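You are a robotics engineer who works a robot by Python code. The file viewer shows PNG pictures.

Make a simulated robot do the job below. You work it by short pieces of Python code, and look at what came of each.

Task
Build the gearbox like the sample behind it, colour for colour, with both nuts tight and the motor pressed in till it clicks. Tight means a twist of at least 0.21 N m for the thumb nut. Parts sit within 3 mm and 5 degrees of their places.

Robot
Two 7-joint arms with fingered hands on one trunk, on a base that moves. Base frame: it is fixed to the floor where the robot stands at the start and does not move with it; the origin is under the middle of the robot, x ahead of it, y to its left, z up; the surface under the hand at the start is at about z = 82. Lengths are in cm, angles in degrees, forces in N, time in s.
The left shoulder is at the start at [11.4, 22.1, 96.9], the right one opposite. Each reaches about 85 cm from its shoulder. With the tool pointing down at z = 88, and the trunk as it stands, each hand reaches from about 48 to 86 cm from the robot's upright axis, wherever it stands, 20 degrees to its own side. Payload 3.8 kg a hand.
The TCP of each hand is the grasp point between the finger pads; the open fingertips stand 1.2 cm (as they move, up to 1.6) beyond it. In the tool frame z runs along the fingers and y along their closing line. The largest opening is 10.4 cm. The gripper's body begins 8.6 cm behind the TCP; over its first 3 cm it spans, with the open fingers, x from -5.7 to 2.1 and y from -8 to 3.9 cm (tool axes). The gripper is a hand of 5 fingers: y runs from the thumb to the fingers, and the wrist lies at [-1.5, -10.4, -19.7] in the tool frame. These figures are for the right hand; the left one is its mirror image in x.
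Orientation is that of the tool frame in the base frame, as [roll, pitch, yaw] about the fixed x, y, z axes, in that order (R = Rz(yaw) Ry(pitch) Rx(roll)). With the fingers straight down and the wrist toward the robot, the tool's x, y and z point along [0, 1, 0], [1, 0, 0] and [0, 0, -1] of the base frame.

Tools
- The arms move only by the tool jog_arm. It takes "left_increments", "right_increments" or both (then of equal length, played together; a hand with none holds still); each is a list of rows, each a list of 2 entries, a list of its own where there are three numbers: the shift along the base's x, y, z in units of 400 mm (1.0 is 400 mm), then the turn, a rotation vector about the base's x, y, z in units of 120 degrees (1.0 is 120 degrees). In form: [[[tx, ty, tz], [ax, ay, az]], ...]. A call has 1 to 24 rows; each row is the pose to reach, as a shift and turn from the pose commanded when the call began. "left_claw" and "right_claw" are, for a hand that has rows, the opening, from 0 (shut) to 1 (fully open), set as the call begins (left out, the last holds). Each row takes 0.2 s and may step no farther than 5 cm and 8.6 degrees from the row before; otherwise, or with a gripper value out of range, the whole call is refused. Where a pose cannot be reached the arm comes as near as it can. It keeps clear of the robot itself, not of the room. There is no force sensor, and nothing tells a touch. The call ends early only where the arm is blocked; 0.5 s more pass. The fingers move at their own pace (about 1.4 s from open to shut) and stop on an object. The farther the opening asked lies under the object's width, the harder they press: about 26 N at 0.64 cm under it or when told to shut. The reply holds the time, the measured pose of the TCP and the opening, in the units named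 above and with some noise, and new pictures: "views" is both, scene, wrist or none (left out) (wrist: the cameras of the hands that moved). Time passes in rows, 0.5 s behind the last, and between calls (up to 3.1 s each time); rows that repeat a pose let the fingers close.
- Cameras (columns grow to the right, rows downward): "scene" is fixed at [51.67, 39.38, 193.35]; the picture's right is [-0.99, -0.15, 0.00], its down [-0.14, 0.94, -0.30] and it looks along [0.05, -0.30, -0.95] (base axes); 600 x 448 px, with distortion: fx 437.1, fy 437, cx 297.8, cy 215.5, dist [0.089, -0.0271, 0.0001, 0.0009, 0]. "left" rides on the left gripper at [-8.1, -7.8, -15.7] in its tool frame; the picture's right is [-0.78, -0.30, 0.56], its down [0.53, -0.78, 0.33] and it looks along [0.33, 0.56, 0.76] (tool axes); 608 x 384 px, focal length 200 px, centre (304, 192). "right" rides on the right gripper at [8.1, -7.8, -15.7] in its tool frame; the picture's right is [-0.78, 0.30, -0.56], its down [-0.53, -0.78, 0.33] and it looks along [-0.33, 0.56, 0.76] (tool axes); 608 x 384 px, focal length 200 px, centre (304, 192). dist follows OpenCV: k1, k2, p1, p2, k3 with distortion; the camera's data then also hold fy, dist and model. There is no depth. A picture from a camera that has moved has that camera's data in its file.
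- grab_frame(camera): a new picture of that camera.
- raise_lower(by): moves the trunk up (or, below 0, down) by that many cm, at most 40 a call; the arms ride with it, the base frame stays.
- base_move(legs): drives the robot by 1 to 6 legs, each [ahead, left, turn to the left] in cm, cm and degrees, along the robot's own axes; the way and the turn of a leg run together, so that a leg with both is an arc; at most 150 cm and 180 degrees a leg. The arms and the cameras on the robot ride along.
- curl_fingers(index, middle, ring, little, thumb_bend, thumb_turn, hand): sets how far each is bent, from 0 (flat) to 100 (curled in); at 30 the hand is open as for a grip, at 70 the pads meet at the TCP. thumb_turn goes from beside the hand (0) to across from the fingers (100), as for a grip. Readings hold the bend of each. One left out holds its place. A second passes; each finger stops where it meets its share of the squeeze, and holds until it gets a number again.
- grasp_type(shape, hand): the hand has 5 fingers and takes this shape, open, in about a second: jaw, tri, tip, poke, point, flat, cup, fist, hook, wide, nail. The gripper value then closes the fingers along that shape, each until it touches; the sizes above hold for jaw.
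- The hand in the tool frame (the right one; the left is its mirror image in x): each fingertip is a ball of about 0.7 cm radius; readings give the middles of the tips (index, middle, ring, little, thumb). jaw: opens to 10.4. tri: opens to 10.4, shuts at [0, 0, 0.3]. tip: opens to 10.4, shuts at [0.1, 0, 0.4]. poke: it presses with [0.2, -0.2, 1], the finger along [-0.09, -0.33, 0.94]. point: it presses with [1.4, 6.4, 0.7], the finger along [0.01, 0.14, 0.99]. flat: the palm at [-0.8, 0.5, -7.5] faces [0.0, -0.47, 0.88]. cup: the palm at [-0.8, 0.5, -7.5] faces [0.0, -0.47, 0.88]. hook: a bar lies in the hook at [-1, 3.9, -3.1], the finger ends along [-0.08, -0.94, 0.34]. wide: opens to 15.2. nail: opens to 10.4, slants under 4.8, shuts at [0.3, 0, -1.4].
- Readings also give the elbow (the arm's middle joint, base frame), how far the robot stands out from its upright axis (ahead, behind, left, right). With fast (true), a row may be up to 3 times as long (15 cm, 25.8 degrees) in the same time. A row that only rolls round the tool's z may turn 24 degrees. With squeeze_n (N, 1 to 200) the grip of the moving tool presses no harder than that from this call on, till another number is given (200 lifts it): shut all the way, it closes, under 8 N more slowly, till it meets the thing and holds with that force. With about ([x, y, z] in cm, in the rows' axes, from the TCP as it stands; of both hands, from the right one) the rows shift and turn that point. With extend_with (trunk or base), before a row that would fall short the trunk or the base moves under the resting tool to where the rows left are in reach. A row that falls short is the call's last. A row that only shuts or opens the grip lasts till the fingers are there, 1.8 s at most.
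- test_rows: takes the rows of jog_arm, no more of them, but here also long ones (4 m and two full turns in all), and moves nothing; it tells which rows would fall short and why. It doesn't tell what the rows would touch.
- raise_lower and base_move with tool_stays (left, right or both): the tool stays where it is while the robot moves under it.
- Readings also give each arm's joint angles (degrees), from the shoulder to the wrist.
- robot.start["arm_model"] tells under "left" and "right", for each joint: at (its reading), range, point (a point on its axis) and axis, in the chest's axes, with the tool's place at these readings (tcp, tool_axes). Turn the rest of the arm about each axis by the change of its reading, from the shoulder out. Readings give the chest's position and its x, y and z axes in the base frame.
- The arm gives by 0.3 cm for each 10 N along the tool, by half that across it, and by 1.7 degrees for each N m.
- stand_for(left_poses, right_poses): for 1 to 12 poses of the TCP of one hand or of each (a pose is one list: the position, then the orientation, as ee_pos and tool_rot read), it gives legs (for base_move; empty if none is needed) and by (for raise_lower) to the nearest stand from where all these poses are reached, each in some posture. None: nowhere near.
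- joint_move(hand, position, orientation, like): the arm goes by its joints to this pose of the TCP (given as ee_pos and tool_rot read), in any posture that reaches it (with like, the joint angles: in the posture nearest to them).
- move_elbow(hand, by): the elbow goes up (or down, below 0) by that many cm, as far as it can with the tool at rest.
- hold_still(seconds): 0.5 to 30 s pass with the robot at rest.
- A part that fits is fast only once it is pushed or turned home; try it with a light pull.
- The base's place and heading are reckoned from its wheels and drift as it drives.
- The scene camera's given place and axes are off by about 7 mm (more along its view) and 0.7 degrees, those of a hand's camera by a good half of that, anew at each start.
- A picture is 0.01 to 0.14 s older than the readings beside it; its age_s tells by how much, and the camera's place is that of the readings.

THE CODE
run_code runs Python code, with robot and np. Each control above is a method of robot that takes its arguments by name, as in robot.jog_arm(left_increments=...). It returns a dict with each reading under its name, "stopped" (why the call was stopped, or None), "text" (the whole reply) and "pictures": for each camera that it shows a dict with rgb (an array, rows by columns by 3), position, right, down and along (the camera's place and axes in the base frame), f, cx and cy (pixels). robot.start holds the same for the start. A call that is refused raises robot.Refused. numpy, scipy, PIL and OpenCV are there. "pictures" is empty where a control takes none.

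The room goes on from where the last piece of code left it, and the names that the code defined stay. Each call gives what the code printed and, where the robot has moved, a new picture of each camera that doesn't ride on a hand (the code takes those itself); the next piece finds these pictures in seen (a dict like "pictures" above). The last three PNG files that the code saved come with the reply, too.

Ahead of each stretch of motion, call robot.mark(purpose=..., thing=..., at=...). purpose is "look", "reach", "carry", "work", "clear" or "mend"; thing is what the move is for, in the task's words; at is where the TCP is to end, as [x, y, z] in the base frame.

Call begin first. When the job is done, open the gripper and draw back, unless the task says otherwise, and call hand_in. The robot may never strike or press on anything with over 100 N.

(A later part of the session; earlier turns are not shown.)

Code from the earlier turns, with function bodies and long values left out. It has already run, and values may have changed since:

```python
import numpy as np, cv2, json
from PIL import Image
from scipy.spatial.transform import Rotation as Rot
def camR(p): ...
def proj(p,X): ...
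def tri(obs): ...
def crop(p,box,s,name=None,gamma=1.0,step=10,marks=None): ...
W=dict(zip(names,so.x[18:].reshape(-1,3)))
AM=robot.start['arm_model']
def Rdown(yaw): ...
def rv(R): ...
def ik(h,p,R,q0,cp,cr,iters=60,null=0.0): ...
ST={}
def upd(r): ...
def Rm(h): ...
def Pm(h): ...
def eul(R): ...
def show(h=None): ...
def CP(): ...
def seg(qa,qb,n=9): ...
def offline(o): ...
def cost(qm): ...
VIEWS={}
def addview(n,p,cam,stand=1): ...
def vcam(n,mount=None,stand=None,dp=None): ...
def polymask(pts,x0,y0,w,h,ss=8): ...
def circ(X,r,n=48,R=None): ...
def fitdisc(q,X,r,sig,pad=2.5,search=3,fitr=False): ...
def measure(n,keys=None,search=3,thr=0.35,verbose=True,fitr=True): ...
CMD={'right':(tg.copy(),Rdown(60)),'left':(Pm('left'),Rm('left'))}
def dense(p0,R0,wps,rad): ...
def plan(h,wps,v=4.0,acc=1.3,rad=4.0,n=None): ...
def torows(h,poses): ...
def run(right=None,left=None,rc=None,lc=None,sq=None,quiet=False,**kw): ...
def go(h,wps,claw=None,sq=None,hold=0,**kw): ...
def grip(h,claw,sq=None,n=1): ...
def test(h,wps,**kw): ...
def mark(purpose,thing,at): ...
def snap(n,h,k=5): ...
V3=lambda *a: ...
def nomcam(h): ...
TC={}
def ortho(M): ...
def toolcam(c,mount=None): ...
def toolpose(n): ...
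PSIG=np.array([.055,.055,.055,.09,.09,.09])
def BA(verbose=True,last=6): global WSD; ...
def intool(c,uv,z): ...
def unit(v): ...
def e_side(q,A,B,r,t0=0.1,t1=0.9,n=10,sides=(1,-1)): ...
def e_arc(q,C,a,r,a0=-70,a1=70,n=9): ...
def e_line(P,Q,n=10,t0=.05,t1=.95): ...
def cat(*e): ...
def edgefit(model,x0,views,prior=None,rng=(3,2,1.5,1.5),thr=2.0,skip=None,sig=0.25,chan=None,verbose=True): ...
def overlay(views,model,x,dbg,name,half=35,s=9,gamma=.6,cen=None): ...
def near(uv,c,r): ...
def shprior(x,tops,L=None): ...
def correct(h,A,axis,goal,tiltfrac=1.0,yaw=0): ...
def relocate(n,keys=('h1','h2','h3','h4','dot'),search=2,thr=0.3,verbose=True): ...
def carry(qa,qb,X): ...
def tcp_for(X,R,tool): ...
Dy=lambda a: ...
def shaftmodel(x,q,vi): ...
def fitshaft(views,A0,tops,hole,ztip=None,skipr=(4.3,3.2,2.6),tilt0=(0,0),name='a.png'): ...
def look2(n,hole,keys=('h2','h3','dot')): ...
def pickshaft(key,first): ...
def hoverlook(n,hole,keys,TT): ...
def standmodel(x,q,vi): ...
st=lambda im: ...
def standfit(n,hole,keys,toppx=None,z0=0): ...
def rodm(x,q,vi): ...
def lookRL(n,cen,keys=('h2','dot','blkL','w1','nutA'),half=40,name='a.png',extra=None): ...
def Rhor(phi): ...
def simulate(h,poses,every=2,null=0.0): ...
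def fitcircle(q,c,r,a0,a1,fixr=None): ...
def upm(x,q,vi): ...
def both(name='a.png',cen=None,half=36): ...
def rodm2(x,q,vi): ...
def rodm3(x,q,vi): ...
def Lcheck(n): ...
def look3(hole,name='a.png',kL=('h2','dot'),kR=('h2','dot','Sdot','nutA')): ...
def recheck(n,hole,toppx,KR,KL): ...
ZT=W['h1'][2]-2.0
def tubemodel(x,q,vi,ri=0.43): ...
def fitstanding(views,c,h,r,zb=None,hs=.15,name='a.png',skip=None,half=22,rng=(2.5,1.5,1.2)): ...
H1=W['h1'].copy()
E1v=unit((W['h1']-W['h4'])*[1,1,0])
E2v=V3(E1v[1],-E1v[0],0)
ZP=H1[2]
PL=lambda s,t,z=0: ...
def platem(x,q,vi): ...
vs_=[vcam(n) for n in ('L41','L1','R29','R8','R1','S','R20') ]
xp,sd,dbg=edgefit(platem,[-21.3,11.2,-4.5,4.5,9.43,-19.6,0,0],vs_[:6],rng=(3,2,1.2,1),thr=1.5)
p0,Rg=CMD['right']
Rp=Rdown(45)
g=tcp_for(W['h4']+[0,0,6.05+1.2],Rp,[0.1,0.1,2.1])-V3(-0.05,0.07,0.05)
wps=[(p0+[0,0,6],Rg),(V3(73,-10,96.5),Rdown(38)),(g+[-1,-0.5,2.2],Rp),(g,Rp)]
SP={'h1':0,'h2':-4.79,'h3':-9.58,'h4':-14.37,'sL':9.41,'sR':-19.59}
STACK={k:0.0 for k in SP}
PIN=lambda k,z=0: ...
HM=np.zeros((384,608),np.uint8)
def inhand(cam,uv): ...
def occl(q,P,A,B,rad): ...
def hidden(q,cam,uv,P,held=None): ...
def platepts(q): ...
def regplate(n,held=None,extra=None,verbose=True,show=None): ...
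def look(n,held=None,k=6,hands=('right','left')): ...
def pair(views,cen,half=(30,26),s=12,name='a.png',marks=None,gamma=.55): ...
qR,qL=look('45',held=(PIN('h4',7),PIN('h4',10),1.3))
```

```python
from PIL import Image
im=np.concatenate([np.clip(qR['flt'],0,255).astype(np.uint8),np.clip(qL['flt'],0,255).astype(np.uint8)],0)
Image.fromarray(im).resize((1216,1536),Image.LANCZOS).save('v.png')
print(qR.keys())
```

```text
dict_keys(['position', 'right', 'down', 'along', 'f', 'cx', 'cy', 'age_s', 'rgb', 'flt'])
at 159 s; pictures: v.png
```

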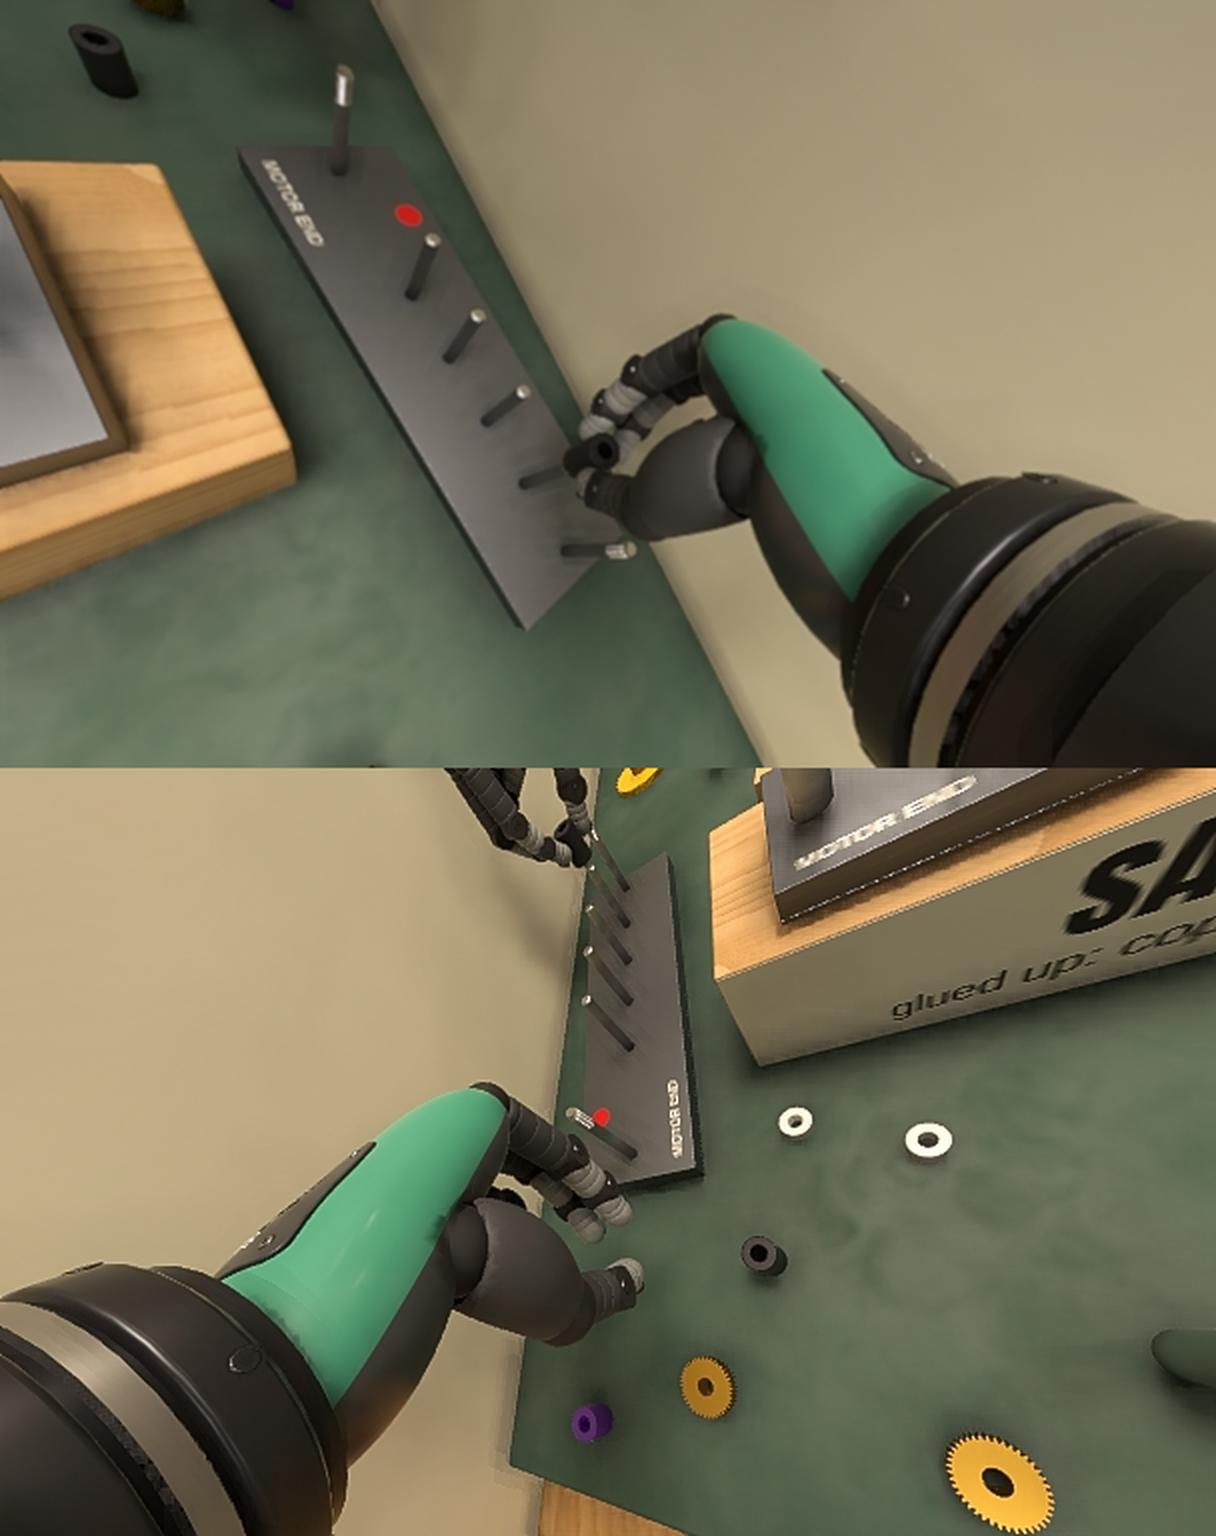

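```python
top,e=tri([(qR,np.array([301.7,224.5])),(qL,np.array([280.7,29]))]); print(top,e)
bot,e=tri([(qR,np.array([287.5,230])),(qL,np.array([290.3,44.5]))]); print(bot,e)
print(PIN('h4',6.05))
```

```text
[77.84  5.68 93.69] [array([-0.1,  0.1]), array([-0.1,  0. ])]
[77.86  5.68 91.11] [array([ 0.5, -0.4]), array([ 0.4, -0. ])]
[77.95  5.46 89.96]
at 159 s; pictures: none, as the robot has not moved
```

```python
def fittube(views,bot,top,Lh,r=0.9,name='a.png',skip=None,rng=(2,1.5,1.2),half=22,ts=0.08):
    a=unit(top-bot)
    x0=np.r_[top-a*Lh,a[0]/a[2],a[1]/a[2],Lh,r]
    x,sd,dbg=edgefit(tubemodel,x0,views,prior=lambda x:np.r_[x[3:5]/ts,(x[5]-Lh)/.04,(x[6]-r)/.03],thr=1,rng=rng,skip=skip)
    overlay(views,tubemodel,x,dbg,name,half=half,s=600//(2*half)); return x
x=fittube([qR,qL],bot,top,2.63)
# and shaft top
pair([qR,qL],PIN('h4',6.05),half=(22,22),s=13,name='b.png',marks=np.array([PIN('h4',6.05),PIN('h4',0),PIN('h3',6.05),PIN('sR',7.05)]))
```

```text
fit [77.977, 5.566, 90.945, -0.02, 0.036, 2.667, 0.864] sd [0.018, 0.015, 0.021, 0.009, 0.007, 0.025, 0.006] n [46, 46] med 0.23 px
at 159 s; pictures: a.png, b.png
```

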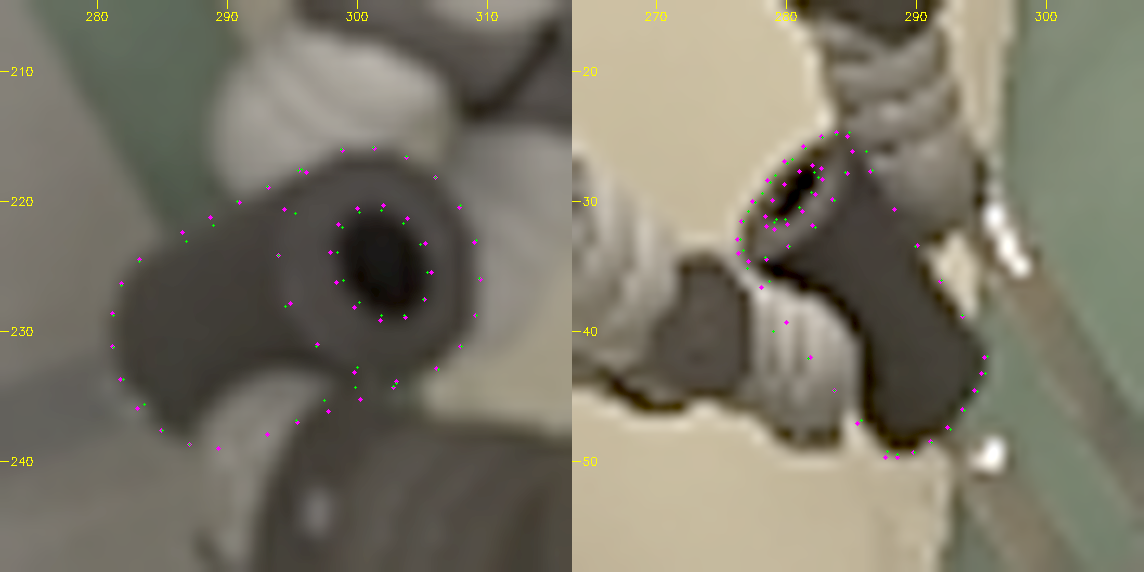

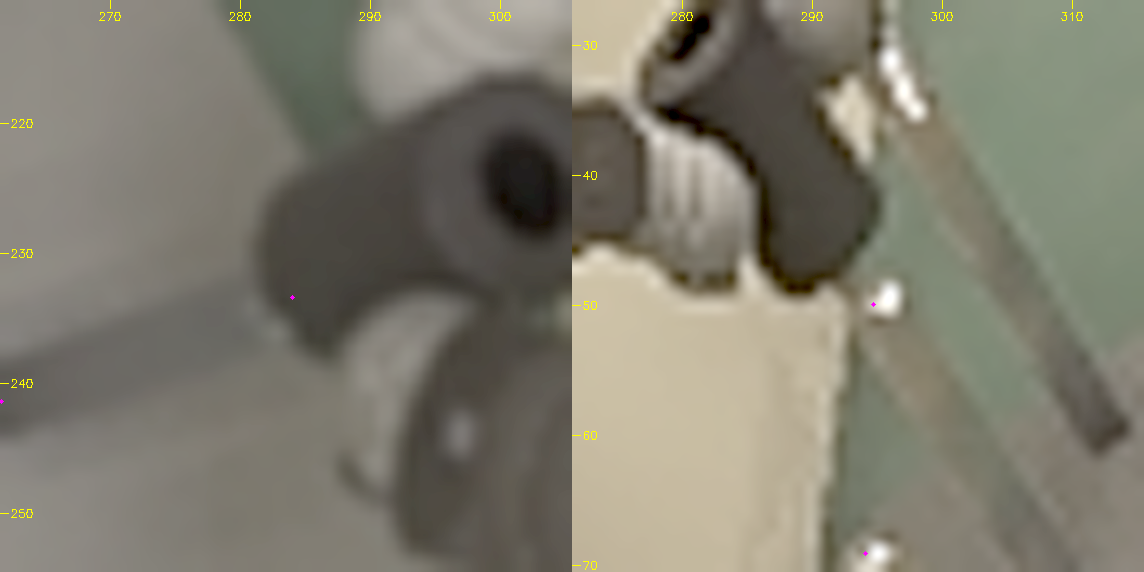

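```python
A=x[:3]; ax=unit([x[3],x[4],1])
p,R=correct('right',A,ax,PIN('h4',6.05+0.3),tiltfrac=0.7)
print(p-CMD['right'][0])
mark('carry','black spacer',[p[0],p[1],86.1])
go('right',[(p,R)],v=1,acc=.5)
qR,qL=look('46',held=(PIN('h4',6.3),PIN('h4',9),1.2))
x=fittube([qR,qL],PIN('h4',6.35),PIN('h4',6.35+2.65),2.65); print(x[:3]-PIN('h4',6.05))
```

```text
[ 0.   -0.17 -0.7 ]
right n 3 at [78.13  4.99 92.41] err [ 0.13 -0.09 -0.1 ] [-0.16  0.05 -0.  ] open 0.58 q [116.  24. -71.  60.  85. -74.  -1.] elb [ 48. -23. 101.]
R46 dp [ 0.01 -0.01  0.07 -0.07  0.    0.02] n 144
L46 dp [-0.02 -0.01 -0.    0.04 -0.02  0.18] n 143
fit [77.88, 5.374, 90.34, 0.006, 0.012, 2.623, 0.87] sd [0.018, 0.016, 0.019, 0.01, 0.008, 0.023, 0.006] n [47, 47] med 0.25 px
[-0.07 -0.08  0.38]
at 160 s; pictures: scene, a.png
```

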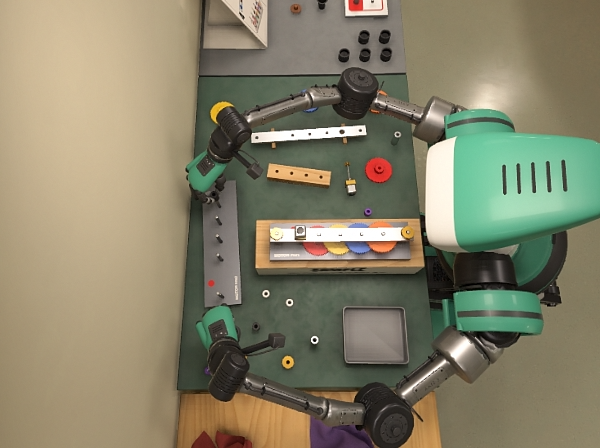

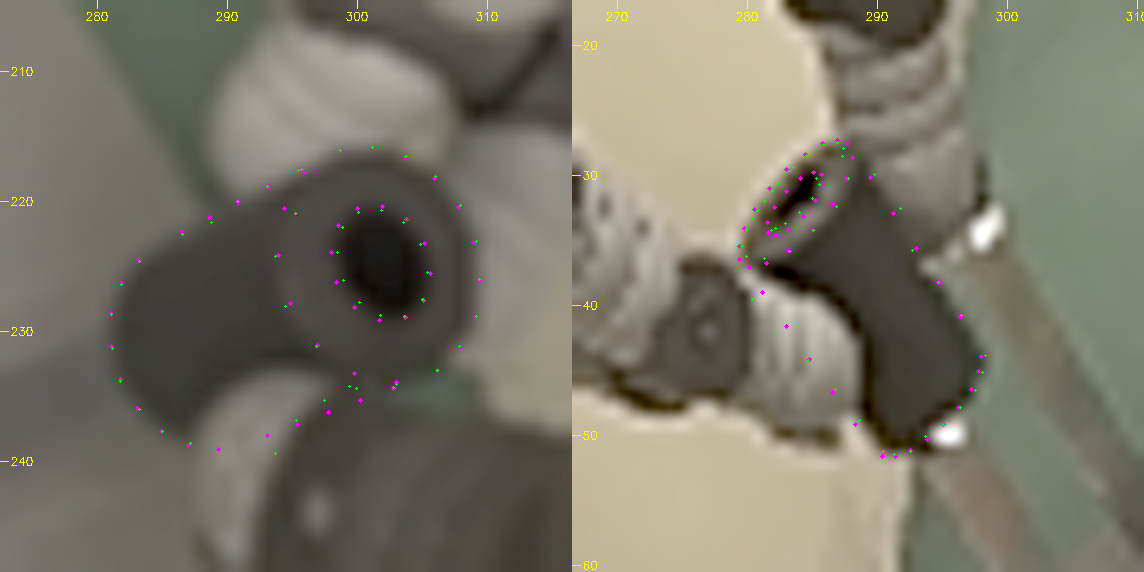

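```python
p,R=CMD['right']
go('right',[(p+[0.05,0.06,-0.15],R),(p+[0.05,0.06,-0.85],R)],v=0.4,acc=.3,rad=0.1)
qR,qL=look('47',held=(PIN('h4',5.5),PIN('h4',8.2),1.2))
x=fittube([qR,qL],PIN('h4',5.6),PIN('h4',5.6+2.65),2.65); print(x[:3]-PIN('h4',6.05))
```

```text
right n 4 at [78.05  5.24 91.61] err [-0.    0.1  -0.05] [-0.16  0.05  0.1 ] open 0.58 q [116.  24. -71.  60.  85. -73.  -1.] elb [ 48. -23. 100.]
R47 dp [ 0.   -0.1   0.03 -0.06  0.04  0.07] n 140
L47 dp [-0.03  0.   -0.02  0.04  0.01  0.14] n 140
fit [77.898, 5.512, 89.5, -0.015, 0.007, 2.676, 0.868] sd [0.018, 0.015, 0.019, 0.008, 0.007, 0.023, 0.006] n [46, 46] med 0.21 px
[-0.05  0.05 -0.46]
at 161 s; pictures: scene, a.png
```

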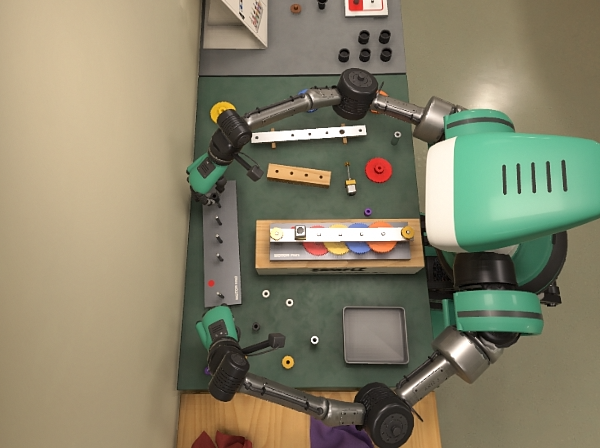

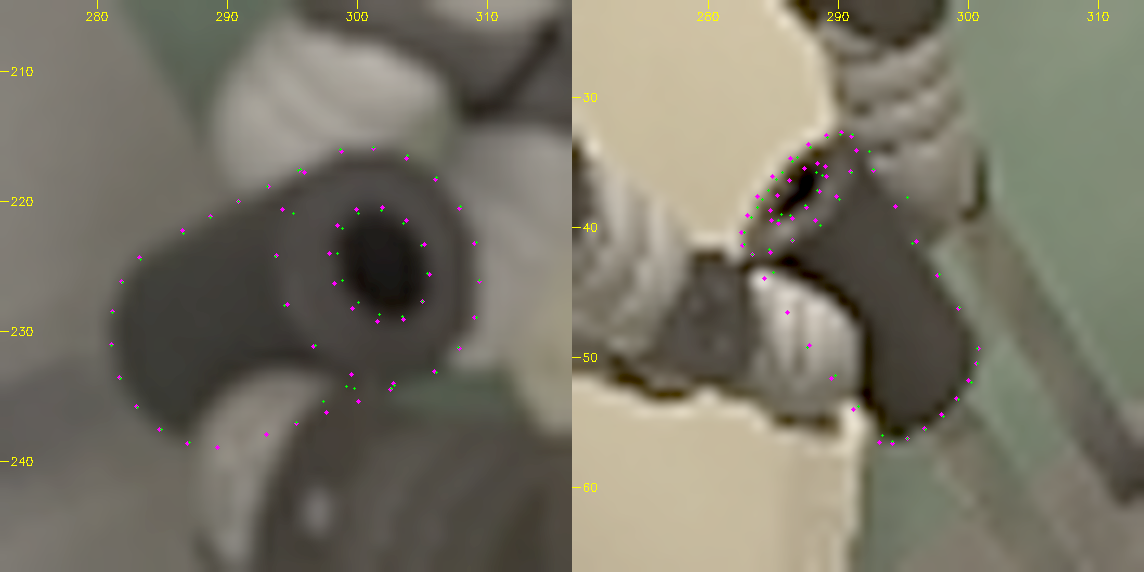

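```python
print(ST['right_fingertips'],ST['right_bend'])
p,R=CMD['right']; pe=p+[0,0,-5.55]
for k in ['h3','sR']:
    print(k,R.T@(PIN(k,6.05 if k[0]=='h' else 7.1)-pe))
print(ST['left_fingertips'],ST['left_bend'])
```

```text
[[0.88, 1.3, 0.49], [-0.81, 0.83, 0.33], [-2.46, -0.45, -6.47], [-3.79, -0.6, -6.94], [-0.11, -1.18, 0.35]] [64.0, 69.0, 100.0, 100.0, 68.0, 100.0]
h3 [ 4.51  2.65 -3.7 ]
sR [-4.03 -2.5  -5.03]
[[-0.57, 0.84, 0.38], [1.09, 0.76, 0.36], [2.42, -1.57, -5.39], [3.52, -1.31, -6.06], [-0.05, -2.13, 0.35]] [68.0, 69.0, 95.0, 96.0, 61.0, 100.0]
at 161 s; pictures: none, as the robot has not moved
```

```python
p,R=CMD['right']
go('right',[(p+[0.03,-0.03,-5.52],R)],v=1.6,acc=.6)
qR,qL=look('48',held=(PIN('h4',0),PIN('h4',2.7),1.2))
x=fittube([qR,qL],PIN('h4',0.05),PIN('h4',2.7),2.65); print(x[:3]-PIN('h4',0))
```

```text
right n 7 at [78.23  5.08 86.22] err [ 0.15 -0.03  0.08] [-0.16  0.05  0.1 ] open 0.58 q [111.  27. -73.  65.  84. -67.   0.] elb [ 48. -24.  98.]
R48 dp [ 0.08  0.   -0.05  0.    0.04 -0.04] n 130
L48 dp [-0.01 -0.01 -0.02  0.02 -0.06  0.2 ] n 111
fit [77.967, 5.39, 84.043, -0.019, 0.019, 2.633, 0.875] sd [0.02, 0.014, 0.023, 0.008, 0.007, 0.027, 0.007] n [41, 46] med 0.13 px
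[ 0.02 -0.07  0.14]
at 163 s; pictures: scene, a.png
```

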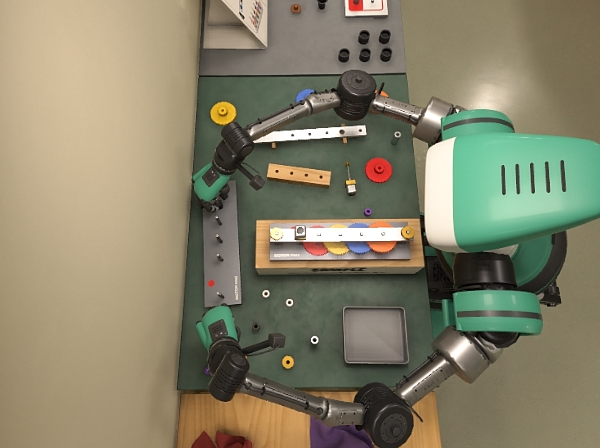

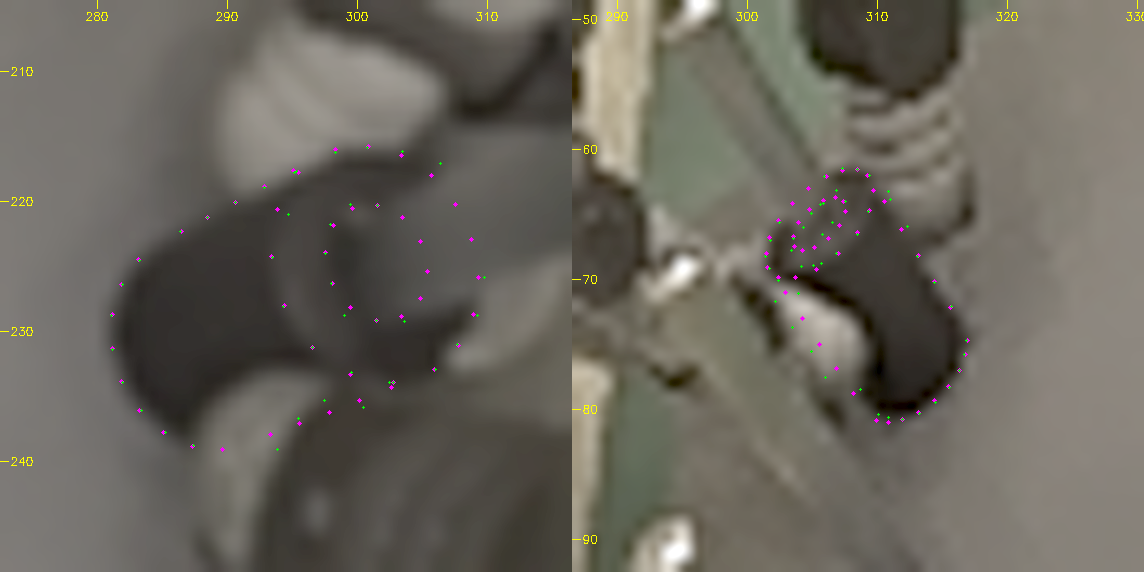

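```python
def pose6(p,R): return [float(v) for v in p]+[float(v) for v in Rot.from_matrix(R).as_euler('xyz',degrees=True)]
print(ST['trunk travel left (down, up)'],ST['chest position'],ST['chest axes'],ST['stands out'])
print({k:np.round(W[k],2).tolist() for k in W})
for nm,pt in [('red',[37.37,-12.19,83.9]),('purR',[39.0,0.62,83.2]),('tubeR',[33.9,-21.5,86]),('ora',[40,-33.5,83.9]),('motor',[43.3,-2.8,83])]:
    for yaw in (14,45,75,105,135,165):
        r=robot.stand_for(right_poses=[pose6(pt,Rdown(yaw)),pose6(PIN('h1',9),Rdown(45)),pose6(PIN('h4',2),Rdown(45))])
        print(nm,yaw,r['text'].split('\n')[0][:200])
```

```text
[-7.8, 37.8] [12.2, 3.87, 98.63] [[0.9219, 0.1269, -0.366], [-0.1364, 0.9907, -0.0001], [0.3626, 0.05, 0.9306]] [78.7, 36.6, 47.5, 40.2]
{'yel': [83.15, -22.9, 83.93], 'blu': [59.65, -30.87, 83.87], 'ora': [40.01, -33.5, 83.86], 'red': [37.37, -12.19, 83.82], 'blkR': [71.55, -32.85, 84.53], 'tubeR': [33.9, -21.5, 86.51], 'b0': [72.05, -16.09, 83.86], 'b2': [62.3, -18.38, 83.85], 'b3': [57.62, -19.49, 83.87], 'b4': [52.96, -20.59, 83.85], 'bm': [48.86, -21.57, 83.79], 'b5': [43.79, -22.76, 83.79], 'sh1': [64.59, -6.65, 89.84], 'sh2': [60.62, -6.77, 89.82], 'sh3': [56.63, -6.83, 89.82], 'sh4': [52.65, -6.89, 89.84], 'shb1': [64.76, -6.19, 84.21], 'shb4': [52.67, -6.46, 84.22], 'h4': [77.95, 5.46, 83.91], 'h3': [76.8, 10.11, 83.91], 'h2': [75.64, 14.75, 83.91], 'h1': [74.49, 19.41, 83.91], 'dot': [75.81, 25.63, 83.95], 'stRt': [79.17, 0.4, 91.03], 'stRb': [79.24, 0.43, 84.05], 'stLt': [72.24, 28.62, 90.87], 'stLb': [72.12, 29.05, 84.12], 'w1': [61.94, 25.9, 82.77], 'w2': [55.73, 27.14, 82.76], 'blkL': [62.77, 34.14, 84.64], 'purL': [71.87, 45.51, 83.83], 'purR': [39.02, 0.62, 83.65], 'Snut': [60.34, 14.59, 100.02], 'Smot': [55.19, 13.71, 102.27], 'Ss1':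 [51.04, 13.04, 98.8], 'Ss2': [46.31, 12.26, 98.78], 'Ss3': [41.59, 11.49, 98.7], 'blockTop': [66.69, 9.68, 90.87], 'blockTop2': [64.74, 21.34, 90.77], 'Splate': [62.98, 10.54, 92.79], 'Splate2': [61.53, 19.31, 92.6], 'plC': [75.26, -2.46, 84.01], 'plC2': [67.65, 29.66, 82.87], 'rackC': [50.21, -8.92, 84.37], 'Sdot': [57.15, 11.21, 92.94], 'tubeL': [48.42, 35.15, 86.56], 'nutA': [65.1, 41.34, 83.39], 'nutB': [53.85, 40.94, 83.31], 'rod': [72.45, 16.53, 103.92], 'Li': [72.84, 15.44, 106.41], 'Lt': [70.18, 16.7, 106.52]}
red 14 legs: [[0.0, 7.5, 0.0], [0.0, 0.0, 60.0]]
red 45 legs: [[0.0, 7.5, 0.0], [0.0, 0.0, 60.0]]
red 75 legs: [[0.0, 0.0, 60.0]]
red 105 legs: [[0.0, 7.5, 0.0], [0.0, 0.0, 30.0]]
red 135 legs: [[0.0, 7.5, 0.0], [0.0, 0.0, 30.0]]
red 165 legs: [[0.0, 0.0, 30.0]]
purR 14 legs: [[0.0, -7.5, 0.0], [0.0, 0.0, 90.0]]
purR 45 legs: [[0.0, 0.0, 90.0]]
purR 75 legs: [[0.0, 0.0, 90.0]]
purR 105 legs: [[-7.5, 0.0, 0.0], [0.0, 0.0, 60.0]]
purR 135 legs: [[0.0, 0.0, 30.0]]
purR 165 legs: [[7.5, 0.0, 0.0], [0.0, 0.0, 15.0]]
tubeR 14 legs: [[0.0, 7.5, 0.0], [0.0, 0.0, 60.0]]
tubeR 45 legs: [[0.0, 7.5, 0.0], [0.0, 0.0, 30.0]]
tubeR 75 legs: [[0.0, 7.5, 0.0], [0.0, 0.0, 30.0]]
tubeR 105 legs: [[0.0, 0.0, 30.0]]
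tubeR 135 legs: [[0.0, 0.0, 30.0]]
tubeR 165 legs: [[0.0, 7.5, 0.0], [0.0, 0.0, 30.0]]
ora 14 legs: [[0.0, 0.0, 30.0]]
ora 45 legs: [[7.5, 0.0, 0.0], [0.0, 0.0, 15.0]]
ora 75 legs: [[7.5, 0.0, 0.0], [0.0, 0.0, 15.0]]
ora 105 legs: [[7.5, 0.0, 0.0], [0.0, 0.0, 15.0]]
ora 135 legs: [[7.5, 0.0, 0.0], [0.0, 0.0, 15.0]]
ora 165 legs: [[7.5, 0.0, 0.0], [0.0, 0.0, 15.0]]
motor 14 legs: [[0.0, 7.5, 0.0], [0.0, 0.0, 90.0]]
motor 45 legs: [[0.0, 0.0, 90.0]]
motor 75 legs: [[0.0, 7.5, 0.0], [0.0, 0.0, 60.0]]
motor 105 legs: [[0.0, 7.5, 0.0], [0.0, 0.0, 30.0]]
motor 135 legs: [[7.5, 0.0, 0.0], [0.0, 0.0, 15.0]]
motor 165 legs: [[7.5, 0.0, 0.0], [0.0, 0.0, 15.0]]
at 163 s; pictures: scene
```

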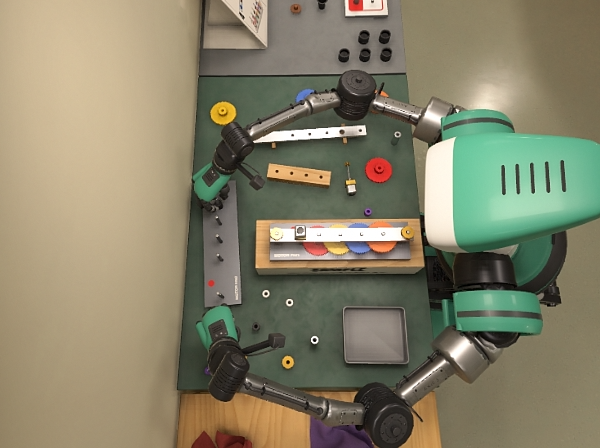

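```python
cp,cr=CP()
def best_ik(h,p,R,cp,cr,n=10,flip=None,seed=0):
    rs=np.random.RandomState(seed); rng=np.array(AM[h]['range']); out=[]
    starts=[np.array(ST[h+'_joint angles'])]+[rng[:,0]+(rng[:,1]-rng[:,0])*rs.uniform(.1,.9,7) for _ in range(n)]
    for q0 in starts:
        q,err,m,pts=ik(h,p,R,q0,cp,cr,iters=60,null=0.3)
        if err<0.15 and pts[3][2]>92 and (flip is None or np.sign(q[5])==flip): out.append((m.min(),q,pts))
    out.sort(key=lambda o:-o[0]); return out[0] if out else None
import time; t=time.time()
for nm,pt in [('red',[37.37,-12.19,83.9]),('purR',[39.0,0.62,83.2]),('tubeR',[33.9,-21.5,86]),('ora',[40,-33.5,83.9]),('motor',[43.3,-2.8,83])]:
    for yaw in (15,45,75,105,135,165,195):
        o=best_ik('right',pt,Rdown(yaw),cp,cr,n=6)
        print(nm,yaw,None if o is None else ('m %.0f'%o[0],np.round(o[1]).tolist(),'elb',np.round(o[2][3]).tolist(),'wr',np.round(o[2][5]).tolist()))
print(time.time()-t)
```

```text
red 15 None
red 45 None
red 75 None
red 105 None
red 135 ('m 6', [91.0, 85.0, -56.0, 138.0, 135.0, -89.0, -70.0], 'elb', [28.0, -45.0, 97.0], 'wr', [46.0, -19.0, 104.0])
red 165 ('m 10', [112.0, 73.0, -78.0, 134.0, 137.0, -100.0, -89.0], 'elb', [34.0, -43.0, 98.0], 'wr', [48.0, -13.0, 104.0])
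red 195 ('m 11', [-13.0, 128.0, 46.0, 133.0, 146.0, -95.0, -127.0], 'elb', [35.0, -37.0, 112.0], 'wr', [47.0, -8.0, 104.0])
purR 15 None
purR 45 None
purR 75 None
purR 105 ('m 3', [97.0, 64.0, -63.0, 141.0, 110.0, -69.0, -22.0], 'elb', [37.0, -40.0, 95.0], 'wr', [43.0, -9.0, 103.0])
purR 135 ('m 13', [-28.0, 128.0, 59.0, 131.0, 146.0, -61.0, -71.0], 'elb', [38.0, -37.0, 109.0], 'wr', [47.0, -6.0, 103.0])
purR 165 ('m 22', [109.0, 44.0, -77.0, 122.0, 131.0, -92.0, -75.0], 'elb', [44.0, -33.0, 97.0], 'wr', [49.0, -1.0, 103.0])
purR 195 ('m 23', [137.0, 33.0, -105.0, 117.0, -36.0, 92.0, 70.0], 'elb', [44.0, -28.0, 108.0], 'wr', [49.0, 5.0, 103.0])
tubeR 15 None
tubeR 45 None
tubeR 75 None
tubeR 105 ('m 0', [109.0, 123.0, -68.0, 144.0, 143.0, -89.0, -71.0], 'elb', [9.0, -45.0, 99.0], 'wr', [38.0, -31.0, 106.0])
tubeR 135 ('m 4', [95.0, 111.0, -57.0, 140.0, 145.0, -98.0, -90.0], 'elb', [16.0, -46.0, 101.0], 'wr', [42.0, -28.0, 106.0])
tubeR 165 ('m 4', [88.0, 97.0, -49.0, 139.0, 142.0, -111.0, -102.0], 'elb', [23.0, -47.0, 99.0], 'wr', [44.0, -23.0, 106.0])
tubeR 195 ('m 2', [22.0, 106.0, 16.0, 142.0, 141.0, -113.0, -129.0], 'elb', [25.0, -45.0, 106.0], 'wr', [44.0, -17.0, 106.0])
ora 15 None
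ora 45 ('m 8', [119.0, 139.0, -80.0, 135.0, -59.0, 76.0, 139.0], 'elb', [2.0, -41.0, 95.0], 'wr', [34.0, -42.0, 104.0])
ora 75 ('m 18', [109.0, 129.0, -77.0, 126.0, 132.0, -85.0, -69.0], 'elb', [6.0, -44.0, 98.0], 'wr', [39.0, -44.0, 104.0])
ora 105 ('m 19', [96.0, 119.0, -69.0, 119.0, 137.0, -96.0, -93.0], 'elb', [11.0, -46.0, 101.0], 'wr', [44.0, -43.0, 104.0])
ora 135 ('m 15', [61.0, 119.0, -44.0, 117.0, 141.0, -100.0, -121.0], 'elb', [16.0, -45.0, 108.0], 'wr', [48.0, -40.0, 104.0])
ora 165 ('m 12', [41.0, 124.0, -27.0, 119.0, -43.0, 103.0, 33.0], 'elb', [20.0, -43.0, 112.0], 'wr', [50.0, -35.0, 104.0])
ora 195 ('m 12', [34.0, 129.0, -19.0, 126.0, -52.0, 103.0, 11.0], 'elb', [21.0, -41.0, 115.0], 'wr', [50.0, -29.0, 104.0])
motor 15 None
motor 45 None
motor 75 None
motor 105 ('m 9', [95.0, 69.0, -61.0, 135.0, 115.0, -72.0, -33.0], 'elb', [35.0, -42.0, 95.0], 'wr', [47.0, -12.0, 103.0])
motor 135 ('m 20', [95.0, 58.0, -63.0, 124.0, 123.0, -88.0, -59.0], 'elb', [39.0, -38.0, 94.0], 'wr', [52.0, -9.0, 103.0])
motor 165 ('m 26', [129.0, 49.0, -100.0, 116.0, -41.0, 89.0, 88.0], 'elb', [42.0, -35.0, 103.0], 'wr', [54.0, -4.0, 103.0])
motor 195 ('m 17', [137.0, 38.0, -108.0, 113.0, -39.0, 98.0, 63.0], 'elb', [44.0, -30.0, 107.0], 'wr', [53.0, 1.0, 103.0])
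20.56855273246765
at 163 s; pictures: none, as the robot has not moved
```

```python
def handballs(h,op=2.0,shape='tri'):
    ty=op/2+0.7; B=[]
    def chain(*pts):
        for (a,ra),(b,rb) in zip(pts[:-1],pts[1:]):
            for t in (0,.33,.66,1): B.append(np.r_[np.array(a)*(1-t)+np.array(b)*t,ra*(1-t)+rb*t])
    for x0,x1,cur in ((1.2,.7,0),(-.9,-1.0,0),(-2.8,-2.8,shape=='tri'),(-4.7,-4.2,shape=='tri')):
        if cur: chain(((x0,2.8,-8.5),1.1),((x0,1.8,-5.0),.95),((x1+.3,-.5,-6.5),.7))
        else: chain(((x0,2.9,-8.3),1.1),(((x0+x1)/2,(2.9+ty)/2+1.5,-4.0),.95),((x1,ty+.9,-1.6),.8),((x1,ty,.35 if x0>-4 else -1.4),.68))
    chain(((0,-ty,.3),.7),((0,-ty-.9,-2.4),1.1),((0,-3.6-ty*.3,-5.8),1.5),((-.3,-4.5,-9.5),2.2))
    chain(((-1.8,-.5,-11.5),3.9),((-1.6,-5,-14.5),3.8),((-1.5,-10.4,-19.7),5))
    chain(((8.1+.4,-7.8-.7,-15.7-1),2.4),((4,-9,-17.5),1.0))
    B=np.array(B)
    if h=='left': B[:,0]*=-1
    return B
UB=unit(np.array([0.986,0.168,0])); NB=np.array([-UB[1],UB[0],0]); CB=np.array([64.9,21.3,0])
def sdbox(P,o,u,lo,hi):
    n=np.array([-u[1],u[0],0]); Q=np.stack([(P-o)@u,(P-o)@n,P[:,2]],1)
    d=np.maximum(np.array(lo)-Q,Q-np.array(hi)); return np.linalg.norm(np.maximum(d,0),axis=1)+np.minimum(d.max(1),0)
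def sdcyl(P,c,r,z0,z1):
    d=np.stack([np.linalg.norm(P[:,:2]-np.array(c)[:2],axis=1)-r,np.maximum(z0-P[:,2],P[:,2]-z1)],1); return np.linalg.norm(np.maximum(d,0),axis=1)+np.minimum(d.max(1),0)
OBS={'block':lambda P:sdbox(P,CB,UB,(-40,-11.9,80),(0,0,90.8)),
 'splate':lambda P:sdbox(P,CB,UB,(-37,-10.5,90),(-3.4,-1.3,92.8)),
 'sgears':lambda P:sdbox(P,CB,UB,(-34,-9.7,90),(-11,-2.1,96.3)),
 'sbar':lambda P:sdbox(P,CB,UB,(-37,-7.5,90),(-3.8,-4.3,100.1)),
 'smotor':lambda P:sdbox(P,CB,UB,(-12.7,-7.6,90),(-9,-4.2,102.6)),
 'wall':lambda P:86-(0.986*P[:,0]+0.168*P[:,1]),
 'table':lambda P:P[:,2]-ZT,
 'head':lambda P:sdbox(P,np.zeros(3),unit(np.array([0.99,0.137,0])),(0,-14,105),(33.5,16,160)),
 'rack':lambda P:sdbox(P,np.array([50.2,-8.9,0]),np.array([1,0,0.]),(0,0,80),(17,4.5,84.3))}
for k in ('h1','h2','h3','h4','sL','sR'): OBS[k]=(lambda k:lambda P:sdcyl(P,PIN(k,0),.4,80,ZP+(6.05 if k[0]=='h' else 7.1)))(k)
PARTS={'yel':(3.7,2),'blu':(3.7,2),'ora':(3.7,2),'red':(3.7,2),'tubeR':(.75,4.65),'tubeL':(.75,4.65),'w1':(.9,.85),'w2':(.9,.85),'blkL':(.9,2.7),'purL':(.9,1.8),'purR':(.9,1.8),'nutA':(1.6,1.5),'nutB':(1.6,1.5)}
for k,(r_,h_) in PARTS.items(): OBS[k]=(lambda k,r_,h_:lambda P:sdcyl(P,W[k],r_,80,ZT+h_))(k,r_,h_)
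def clear(h,poses,op=2.0,shape='tri',ignore=(),top=4,other=None,extra=None):
    B=handballs(h,op,shape)
    if extra is not None: B=np.vstack([B,extra])
    res={}
    for i,(p,R) in enumerate(poses):
        P=p+B[:,:3]@R.T
        for k,f in OBS.items():
            if k in ignore: continue
            d=f(P)-B[:,3]; j=d.argmin()
            if k not in res or d[j]<res[k][0]: res[k]=(d[j],i,np.round(B[j,:3],1).tolist())
        if other is not None:
            oh='left' if h=='right' else 'right'; B2=handballs(oh,3); po,Ro=other[min(i,len(other)-1)]; P2=po+B2[:,:3]@Ro.T
            D=np.linalg.norm(P[:,None]-P2[None],axis=2)-B[:,3][:,None]-B2[:,3][None]; j=np.unravel_index(D.argmin(),D.shape)
            if 'other' not in res or D[j]<res['other'][0]: res['other']=(D[j],i,np.round(B[j[0],:3],1).tolist())
    print('  clear',h,'; '.join('%s %.1f @%d %s'%(k,*v) for k,v in sorted(res.items(),key=lambda kv:kv[1][0])[:top]))
print(ST['left_shape'],ST['right_shape'])
for yaw in (-10,-20,-30,-40):
    print(yaw); clear('left',[(V3(61.94,25.9,82.95),Rdown(yaw))],3.2,ignore=('w1','table'))
for yaw in (135,150,165):
    print(yaw); clear('right',[(V3(37.37,-12.19,83.8),Rdown(yaw))],4.2,ignore=('red','table'))
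    print(robot.test_rows(right_increments=torows('right',[(V3(70,-5,97),Rdown(60)),(V3(55,-12,95),Rdown(100)),(V3(42,-12,90),Rdown(yaw-10)),(V3(37.37,-12.19,88),Rdown(yaw)),(V3(37.37,-12.19,83.8),Rdown(yaw))]))['text'].split('\n')[0])
```

```text
fingers tri
-10
  clear left sgears 1.5 @0 [-8.5, -8.5, -16.7]; smotor 1.7 @0 [-8.5, -8.5, -16.7]; sbar 1.8 @0 [-8.5, -8.5, -16.7]; block 1.9 @0 [-1.2, 2.9, -8.3]
-20
  clear left block 1.4 @0 [-1.0, 3.7, -5.5]; w2 2.1 @0 [-0.0, -2.9, -1.5]; sgears 2.8 @0 [-8.5, -8.5, -16.7]; smotor 3.7 @0 [-8.5, -8.5, -16.7]
-30
  clear left block 0.8 @0 [-1.0, 4.1, -4.0]; w2 2.3 @0 [-0.0, -2.9, -1.5]; splate 3.4 @0 [-1.2, 2.9, -8.3]; sL 4.0 @0 [4.7, 2.8, -8.5]
-40
  clear left block 0.3 @0 [-1.0, 4.1, -4.0]; w2 2.6 @0 [-0.0, -2.9, -1.5]; splate 2.9 @0 [-1.2, 2.9, -8.3]; sL 3.7 @0 [4.7, 2.8, -8.5]
135
  clear right head 6.6 @0 [-1.7, -2.0, -12.5]; tubeR 7.1 @0 [0.0, -3.9, -3.5]; purR 8.0 @0 [-4.7, 1.8, -5.0]; block 10.5 @0 [-4.7, 2.8, -8.5]
every row is in reach
150
  clear right head 6.4 @0 [-1.7, -2.0, -12.5]; purR 7.7 @0 [-4.7, 1.8, -5.0]; tubeR 8.1 @0 [0.0, -3.9, -3.5]; rack 10.0 @0 [0.0, -3.9, -3.5]
every row is in reach
165
  clear right head 6.2 @0 [-1.7, -2.0, -12.5]; purR 7.9 @0 [-4.7, 1.8, -5.0]; tubeR 7.9 @0 [0.9, 4.1, -3.2]; rack 9.2 @0 [0.0, -3.9, -3.5]
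every row is in reach
at 163 s; pictures: scene
```

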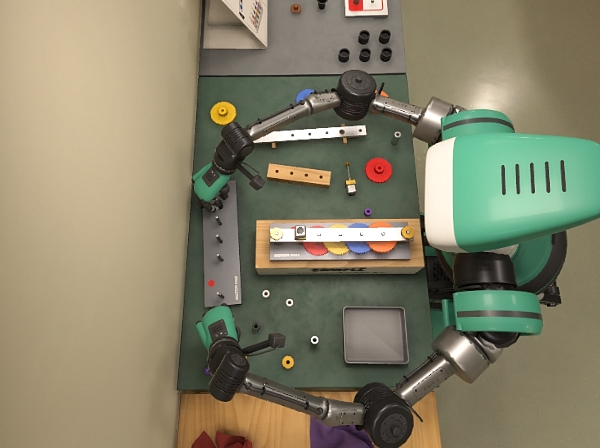

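```python
p,R=CMD['right']
mark('clear','black spacer',p+[0,0,7])
run(right=[(p+[0,0,-0.08],R)],rc=0.32)
STACK['h4']=2.65
R150=Rdown(150); RL20=Rdown(-20)
red0=V3(37.37,-12.19,88.0)
pr=plan('right',[(p+[0,0,8],R),(V3(64,-8,97),Rdown(80)),(V3(46,-12.2,93),Rdown(135)),(red0,R150)],v=4,acc=1.3,rad=4)
pl=plan('left',[(V3(66,31,94.5),Rdown(-40)),(V3(61.94,25.9,93),RL20)],v=2,acc=1)
print(len(pr),len(pl))
clear('right',pr,3.4,ignore=('table',)); clear('left',pl,3,'jaw',ignore=('table',)); clear('left',pl[-1:],10.4,'jaw')
simulate('right',pr,every=4,null=.05)
```

```text
right n 1 at [78.15  5.08 86.06] err [ 0.07 -0.03 -0.  ] [-0.16  0.05  0.1 ] open 3.52 q [111.  27. -73.  65.  84. -67.   0.] elb [ 47. -24.  98.]
21 12
  clear right h4 1.2 @0 [0.7, 2.4, 0.4]; sR 1.9 @0 [-3.9, -0.5, -6.5]; wall 2.0 @0 [-4.7, 2.8, -8.5]; h3 2.6 @0 [0.9, 3.9, -3.2]
  clear left block 3.1 @11 [-0.7, 2.2, 0.4]; sL 3.7 @2 [1.0, 2.5, -0.3]; splate 4.7 @11 [-0.7, 2.2, 0.4]; wall 6.5 @0 [4.4, 4.0, -4.0]
  clear left block 2.9 @0 [-0.7, 5.9, 0.4]; sL 3.4 @0 [4.2, 6.8, -1.6]; splate 6.0 @0 [-0.7, 5.9, 0.4]; sbar 6.7 @0 [-1.2, 2.9, -8.3]
0 [78.08  5.11 86.68] q [111.  26. -73.  64.  84. -68.   0.] err 0.0 m 47 elb [ 47. -24.  98.] wr [ 72.  -4. 106.] cam [ 67.   5. 102.]
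4 [74.39  1.67 94.89] q [117.  32. -68.  69.  92. -78.  -8.] err 0.0 m 37 elb [ 46. -27. 101.] wr [ 70.  -8. 114.] cam [ 63.  -0. 111.]
8 [63.61 -7.77 96.72] q [113.  51. -59.  88. 111. -91. -30.] err 0.0 m 24 elb [ 42. -36.  99.] wr [ 64. -18. 116.] cam [ 54. -14. 112.]
12 [ 54.6  -10.19  94.91] q [107.  60. -55. 101. 125. -98. -48.] err 0.0 m 17 elb [ 39. -39.  98.] wr [ 59. -20. 115.] cam [ 49. -20. 111.]
16 [ 45.3  -12.1   92.44] q [ 102.   67.  -53.  116.  137. -104.  -64.] err 0.0 m 11 elb [ 36. -41.  97.] wr [ 54. -18. 112.] cam [ 45. -23. 108.]
20 [ 37.37 -12.19  88.  ] q [  97.   75.  -53.  133.  141. -101.  -73.] err 0.0 m 11 elb [ 33. -43.  96.] wr [ 47. -16. 108.] cam [ 40. -23. 104.]
at 165 s; pictures: scene
```

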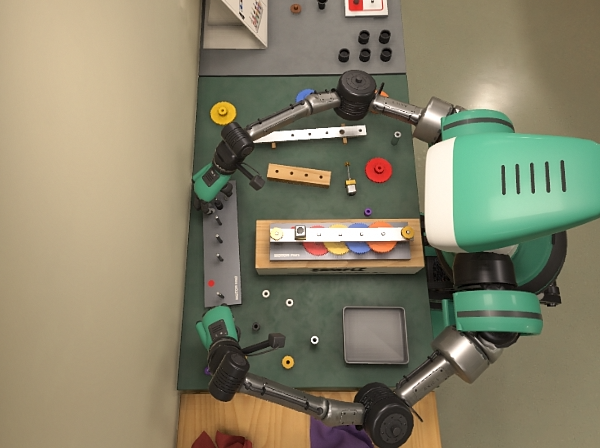

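```python
mark('reach','red gear (right hand), white spacer (left hand)',[37.37,-12.19,83.8])
run(right=pr,left=pl,rc=0.42)
upd(robot.grasp_type(shape='tri',hand='left'))
qR=snap('R49','right'); qL=snap('L49','left')
def both(a,b,name='v.png',s=1.6):
    Image.fromarray(np.vstack([crop(q,(0,0,608,384),s,None,0.8,step=50) for q in (a,b)])).save(name)
both(qR,qL)
```

```text
right n 21 at [ 37.25 -12.1   88.  ] err [-0.12  0.09  0.  ] [-0.19 -0.12  0.1 ] open 4.48 q [  92.   73.  -49.  134.  140. -101.  -71.] elb [ 33. -43.  96.]
left n 21 at [61.93 25.94 93.12] err [-0.01  0.04  0.12] [-0.13 -0.06  0.2 ] open 1.51 q [107.  51. -59. 104.  79. -84.  24.] elb [30. 50. 97.]
at 174 s; pictures: scene, v.png
```

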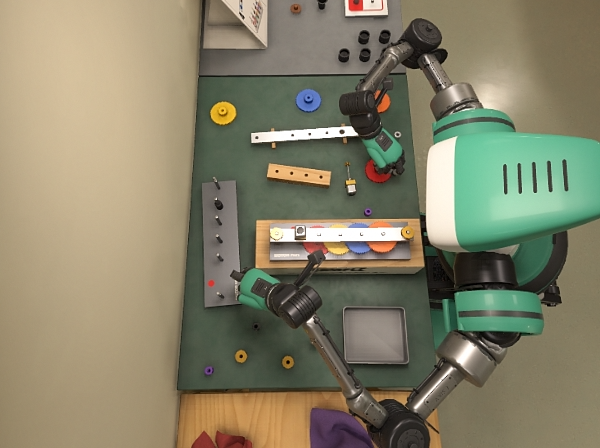

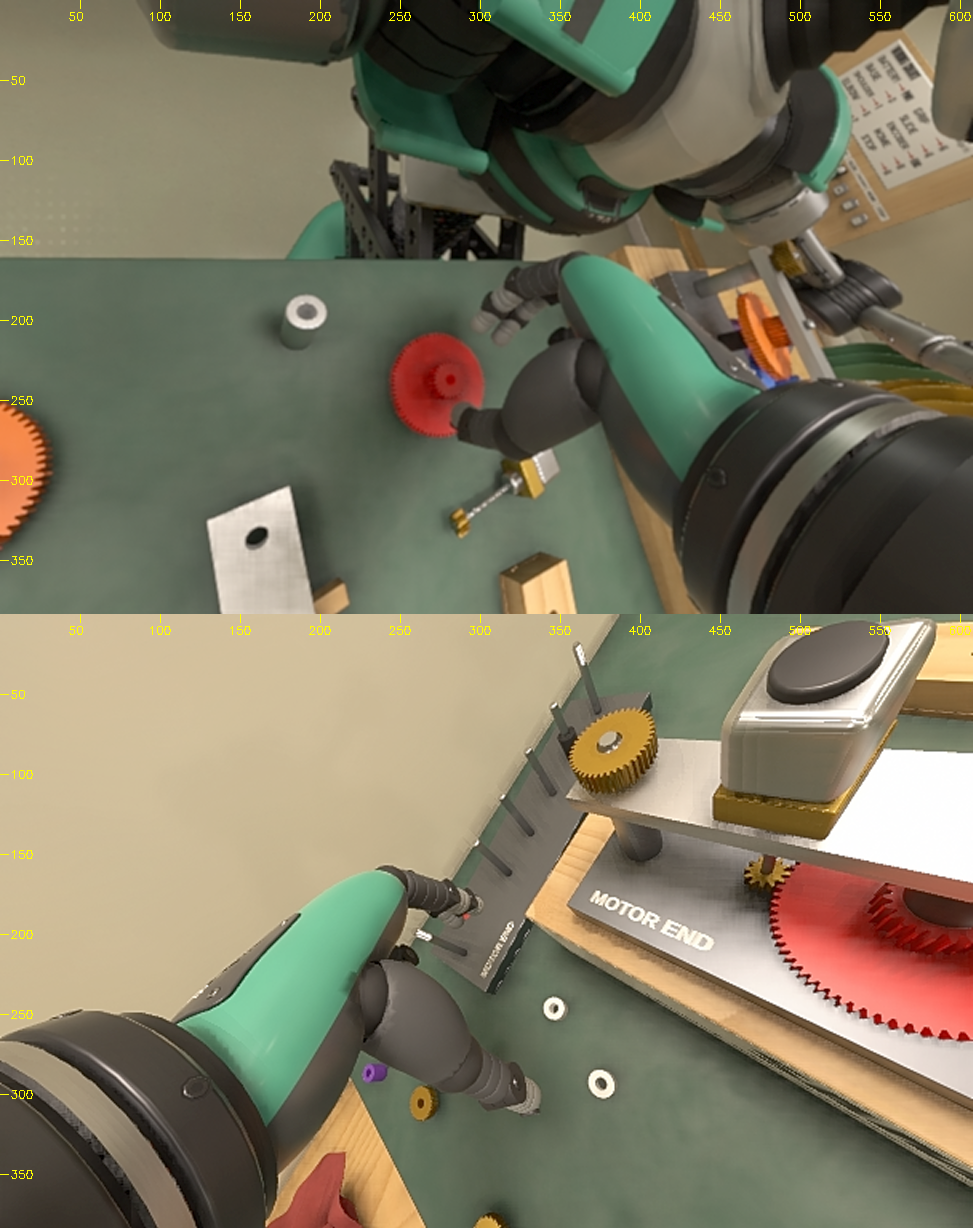

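```python
def circ(c,r,n=24,a=(0,0,1)):
    a=unit(np.array(a,float)); e1=unit(np.cross(a,[0,1,0])); e2=np.cross(a,e1); t=np.linspace(0,2*np.pi,n,endpoint=False)[:,None]; return np.array(c)+r*(np.cos(t)*e1+np.sin(t)*e2)
c=W['red']
mk=np.vstack([circ([c[0],c[1],ZT+.8],3.7,36),circ([c[0],c[1],ZT+1.95],1.3,16),circ([c[0],c[1],ZT+1.95],.43,8)])
pair([qR],c,half=(42,42),s=10,name='a.png',marks=mk,gamma=.7)
pair([qL],W['w1'],half=(22,22),s=14,name='b.png',marks=np.vstack([circ(W['w1'],.9,16),circ(W['w1'],.43,8)]),gamma=1)
crop(qL,(420,0,608,280),4,'c.png',0.9)
```

```text
at 174 s; pictures: a.png, b.png, c.png
```

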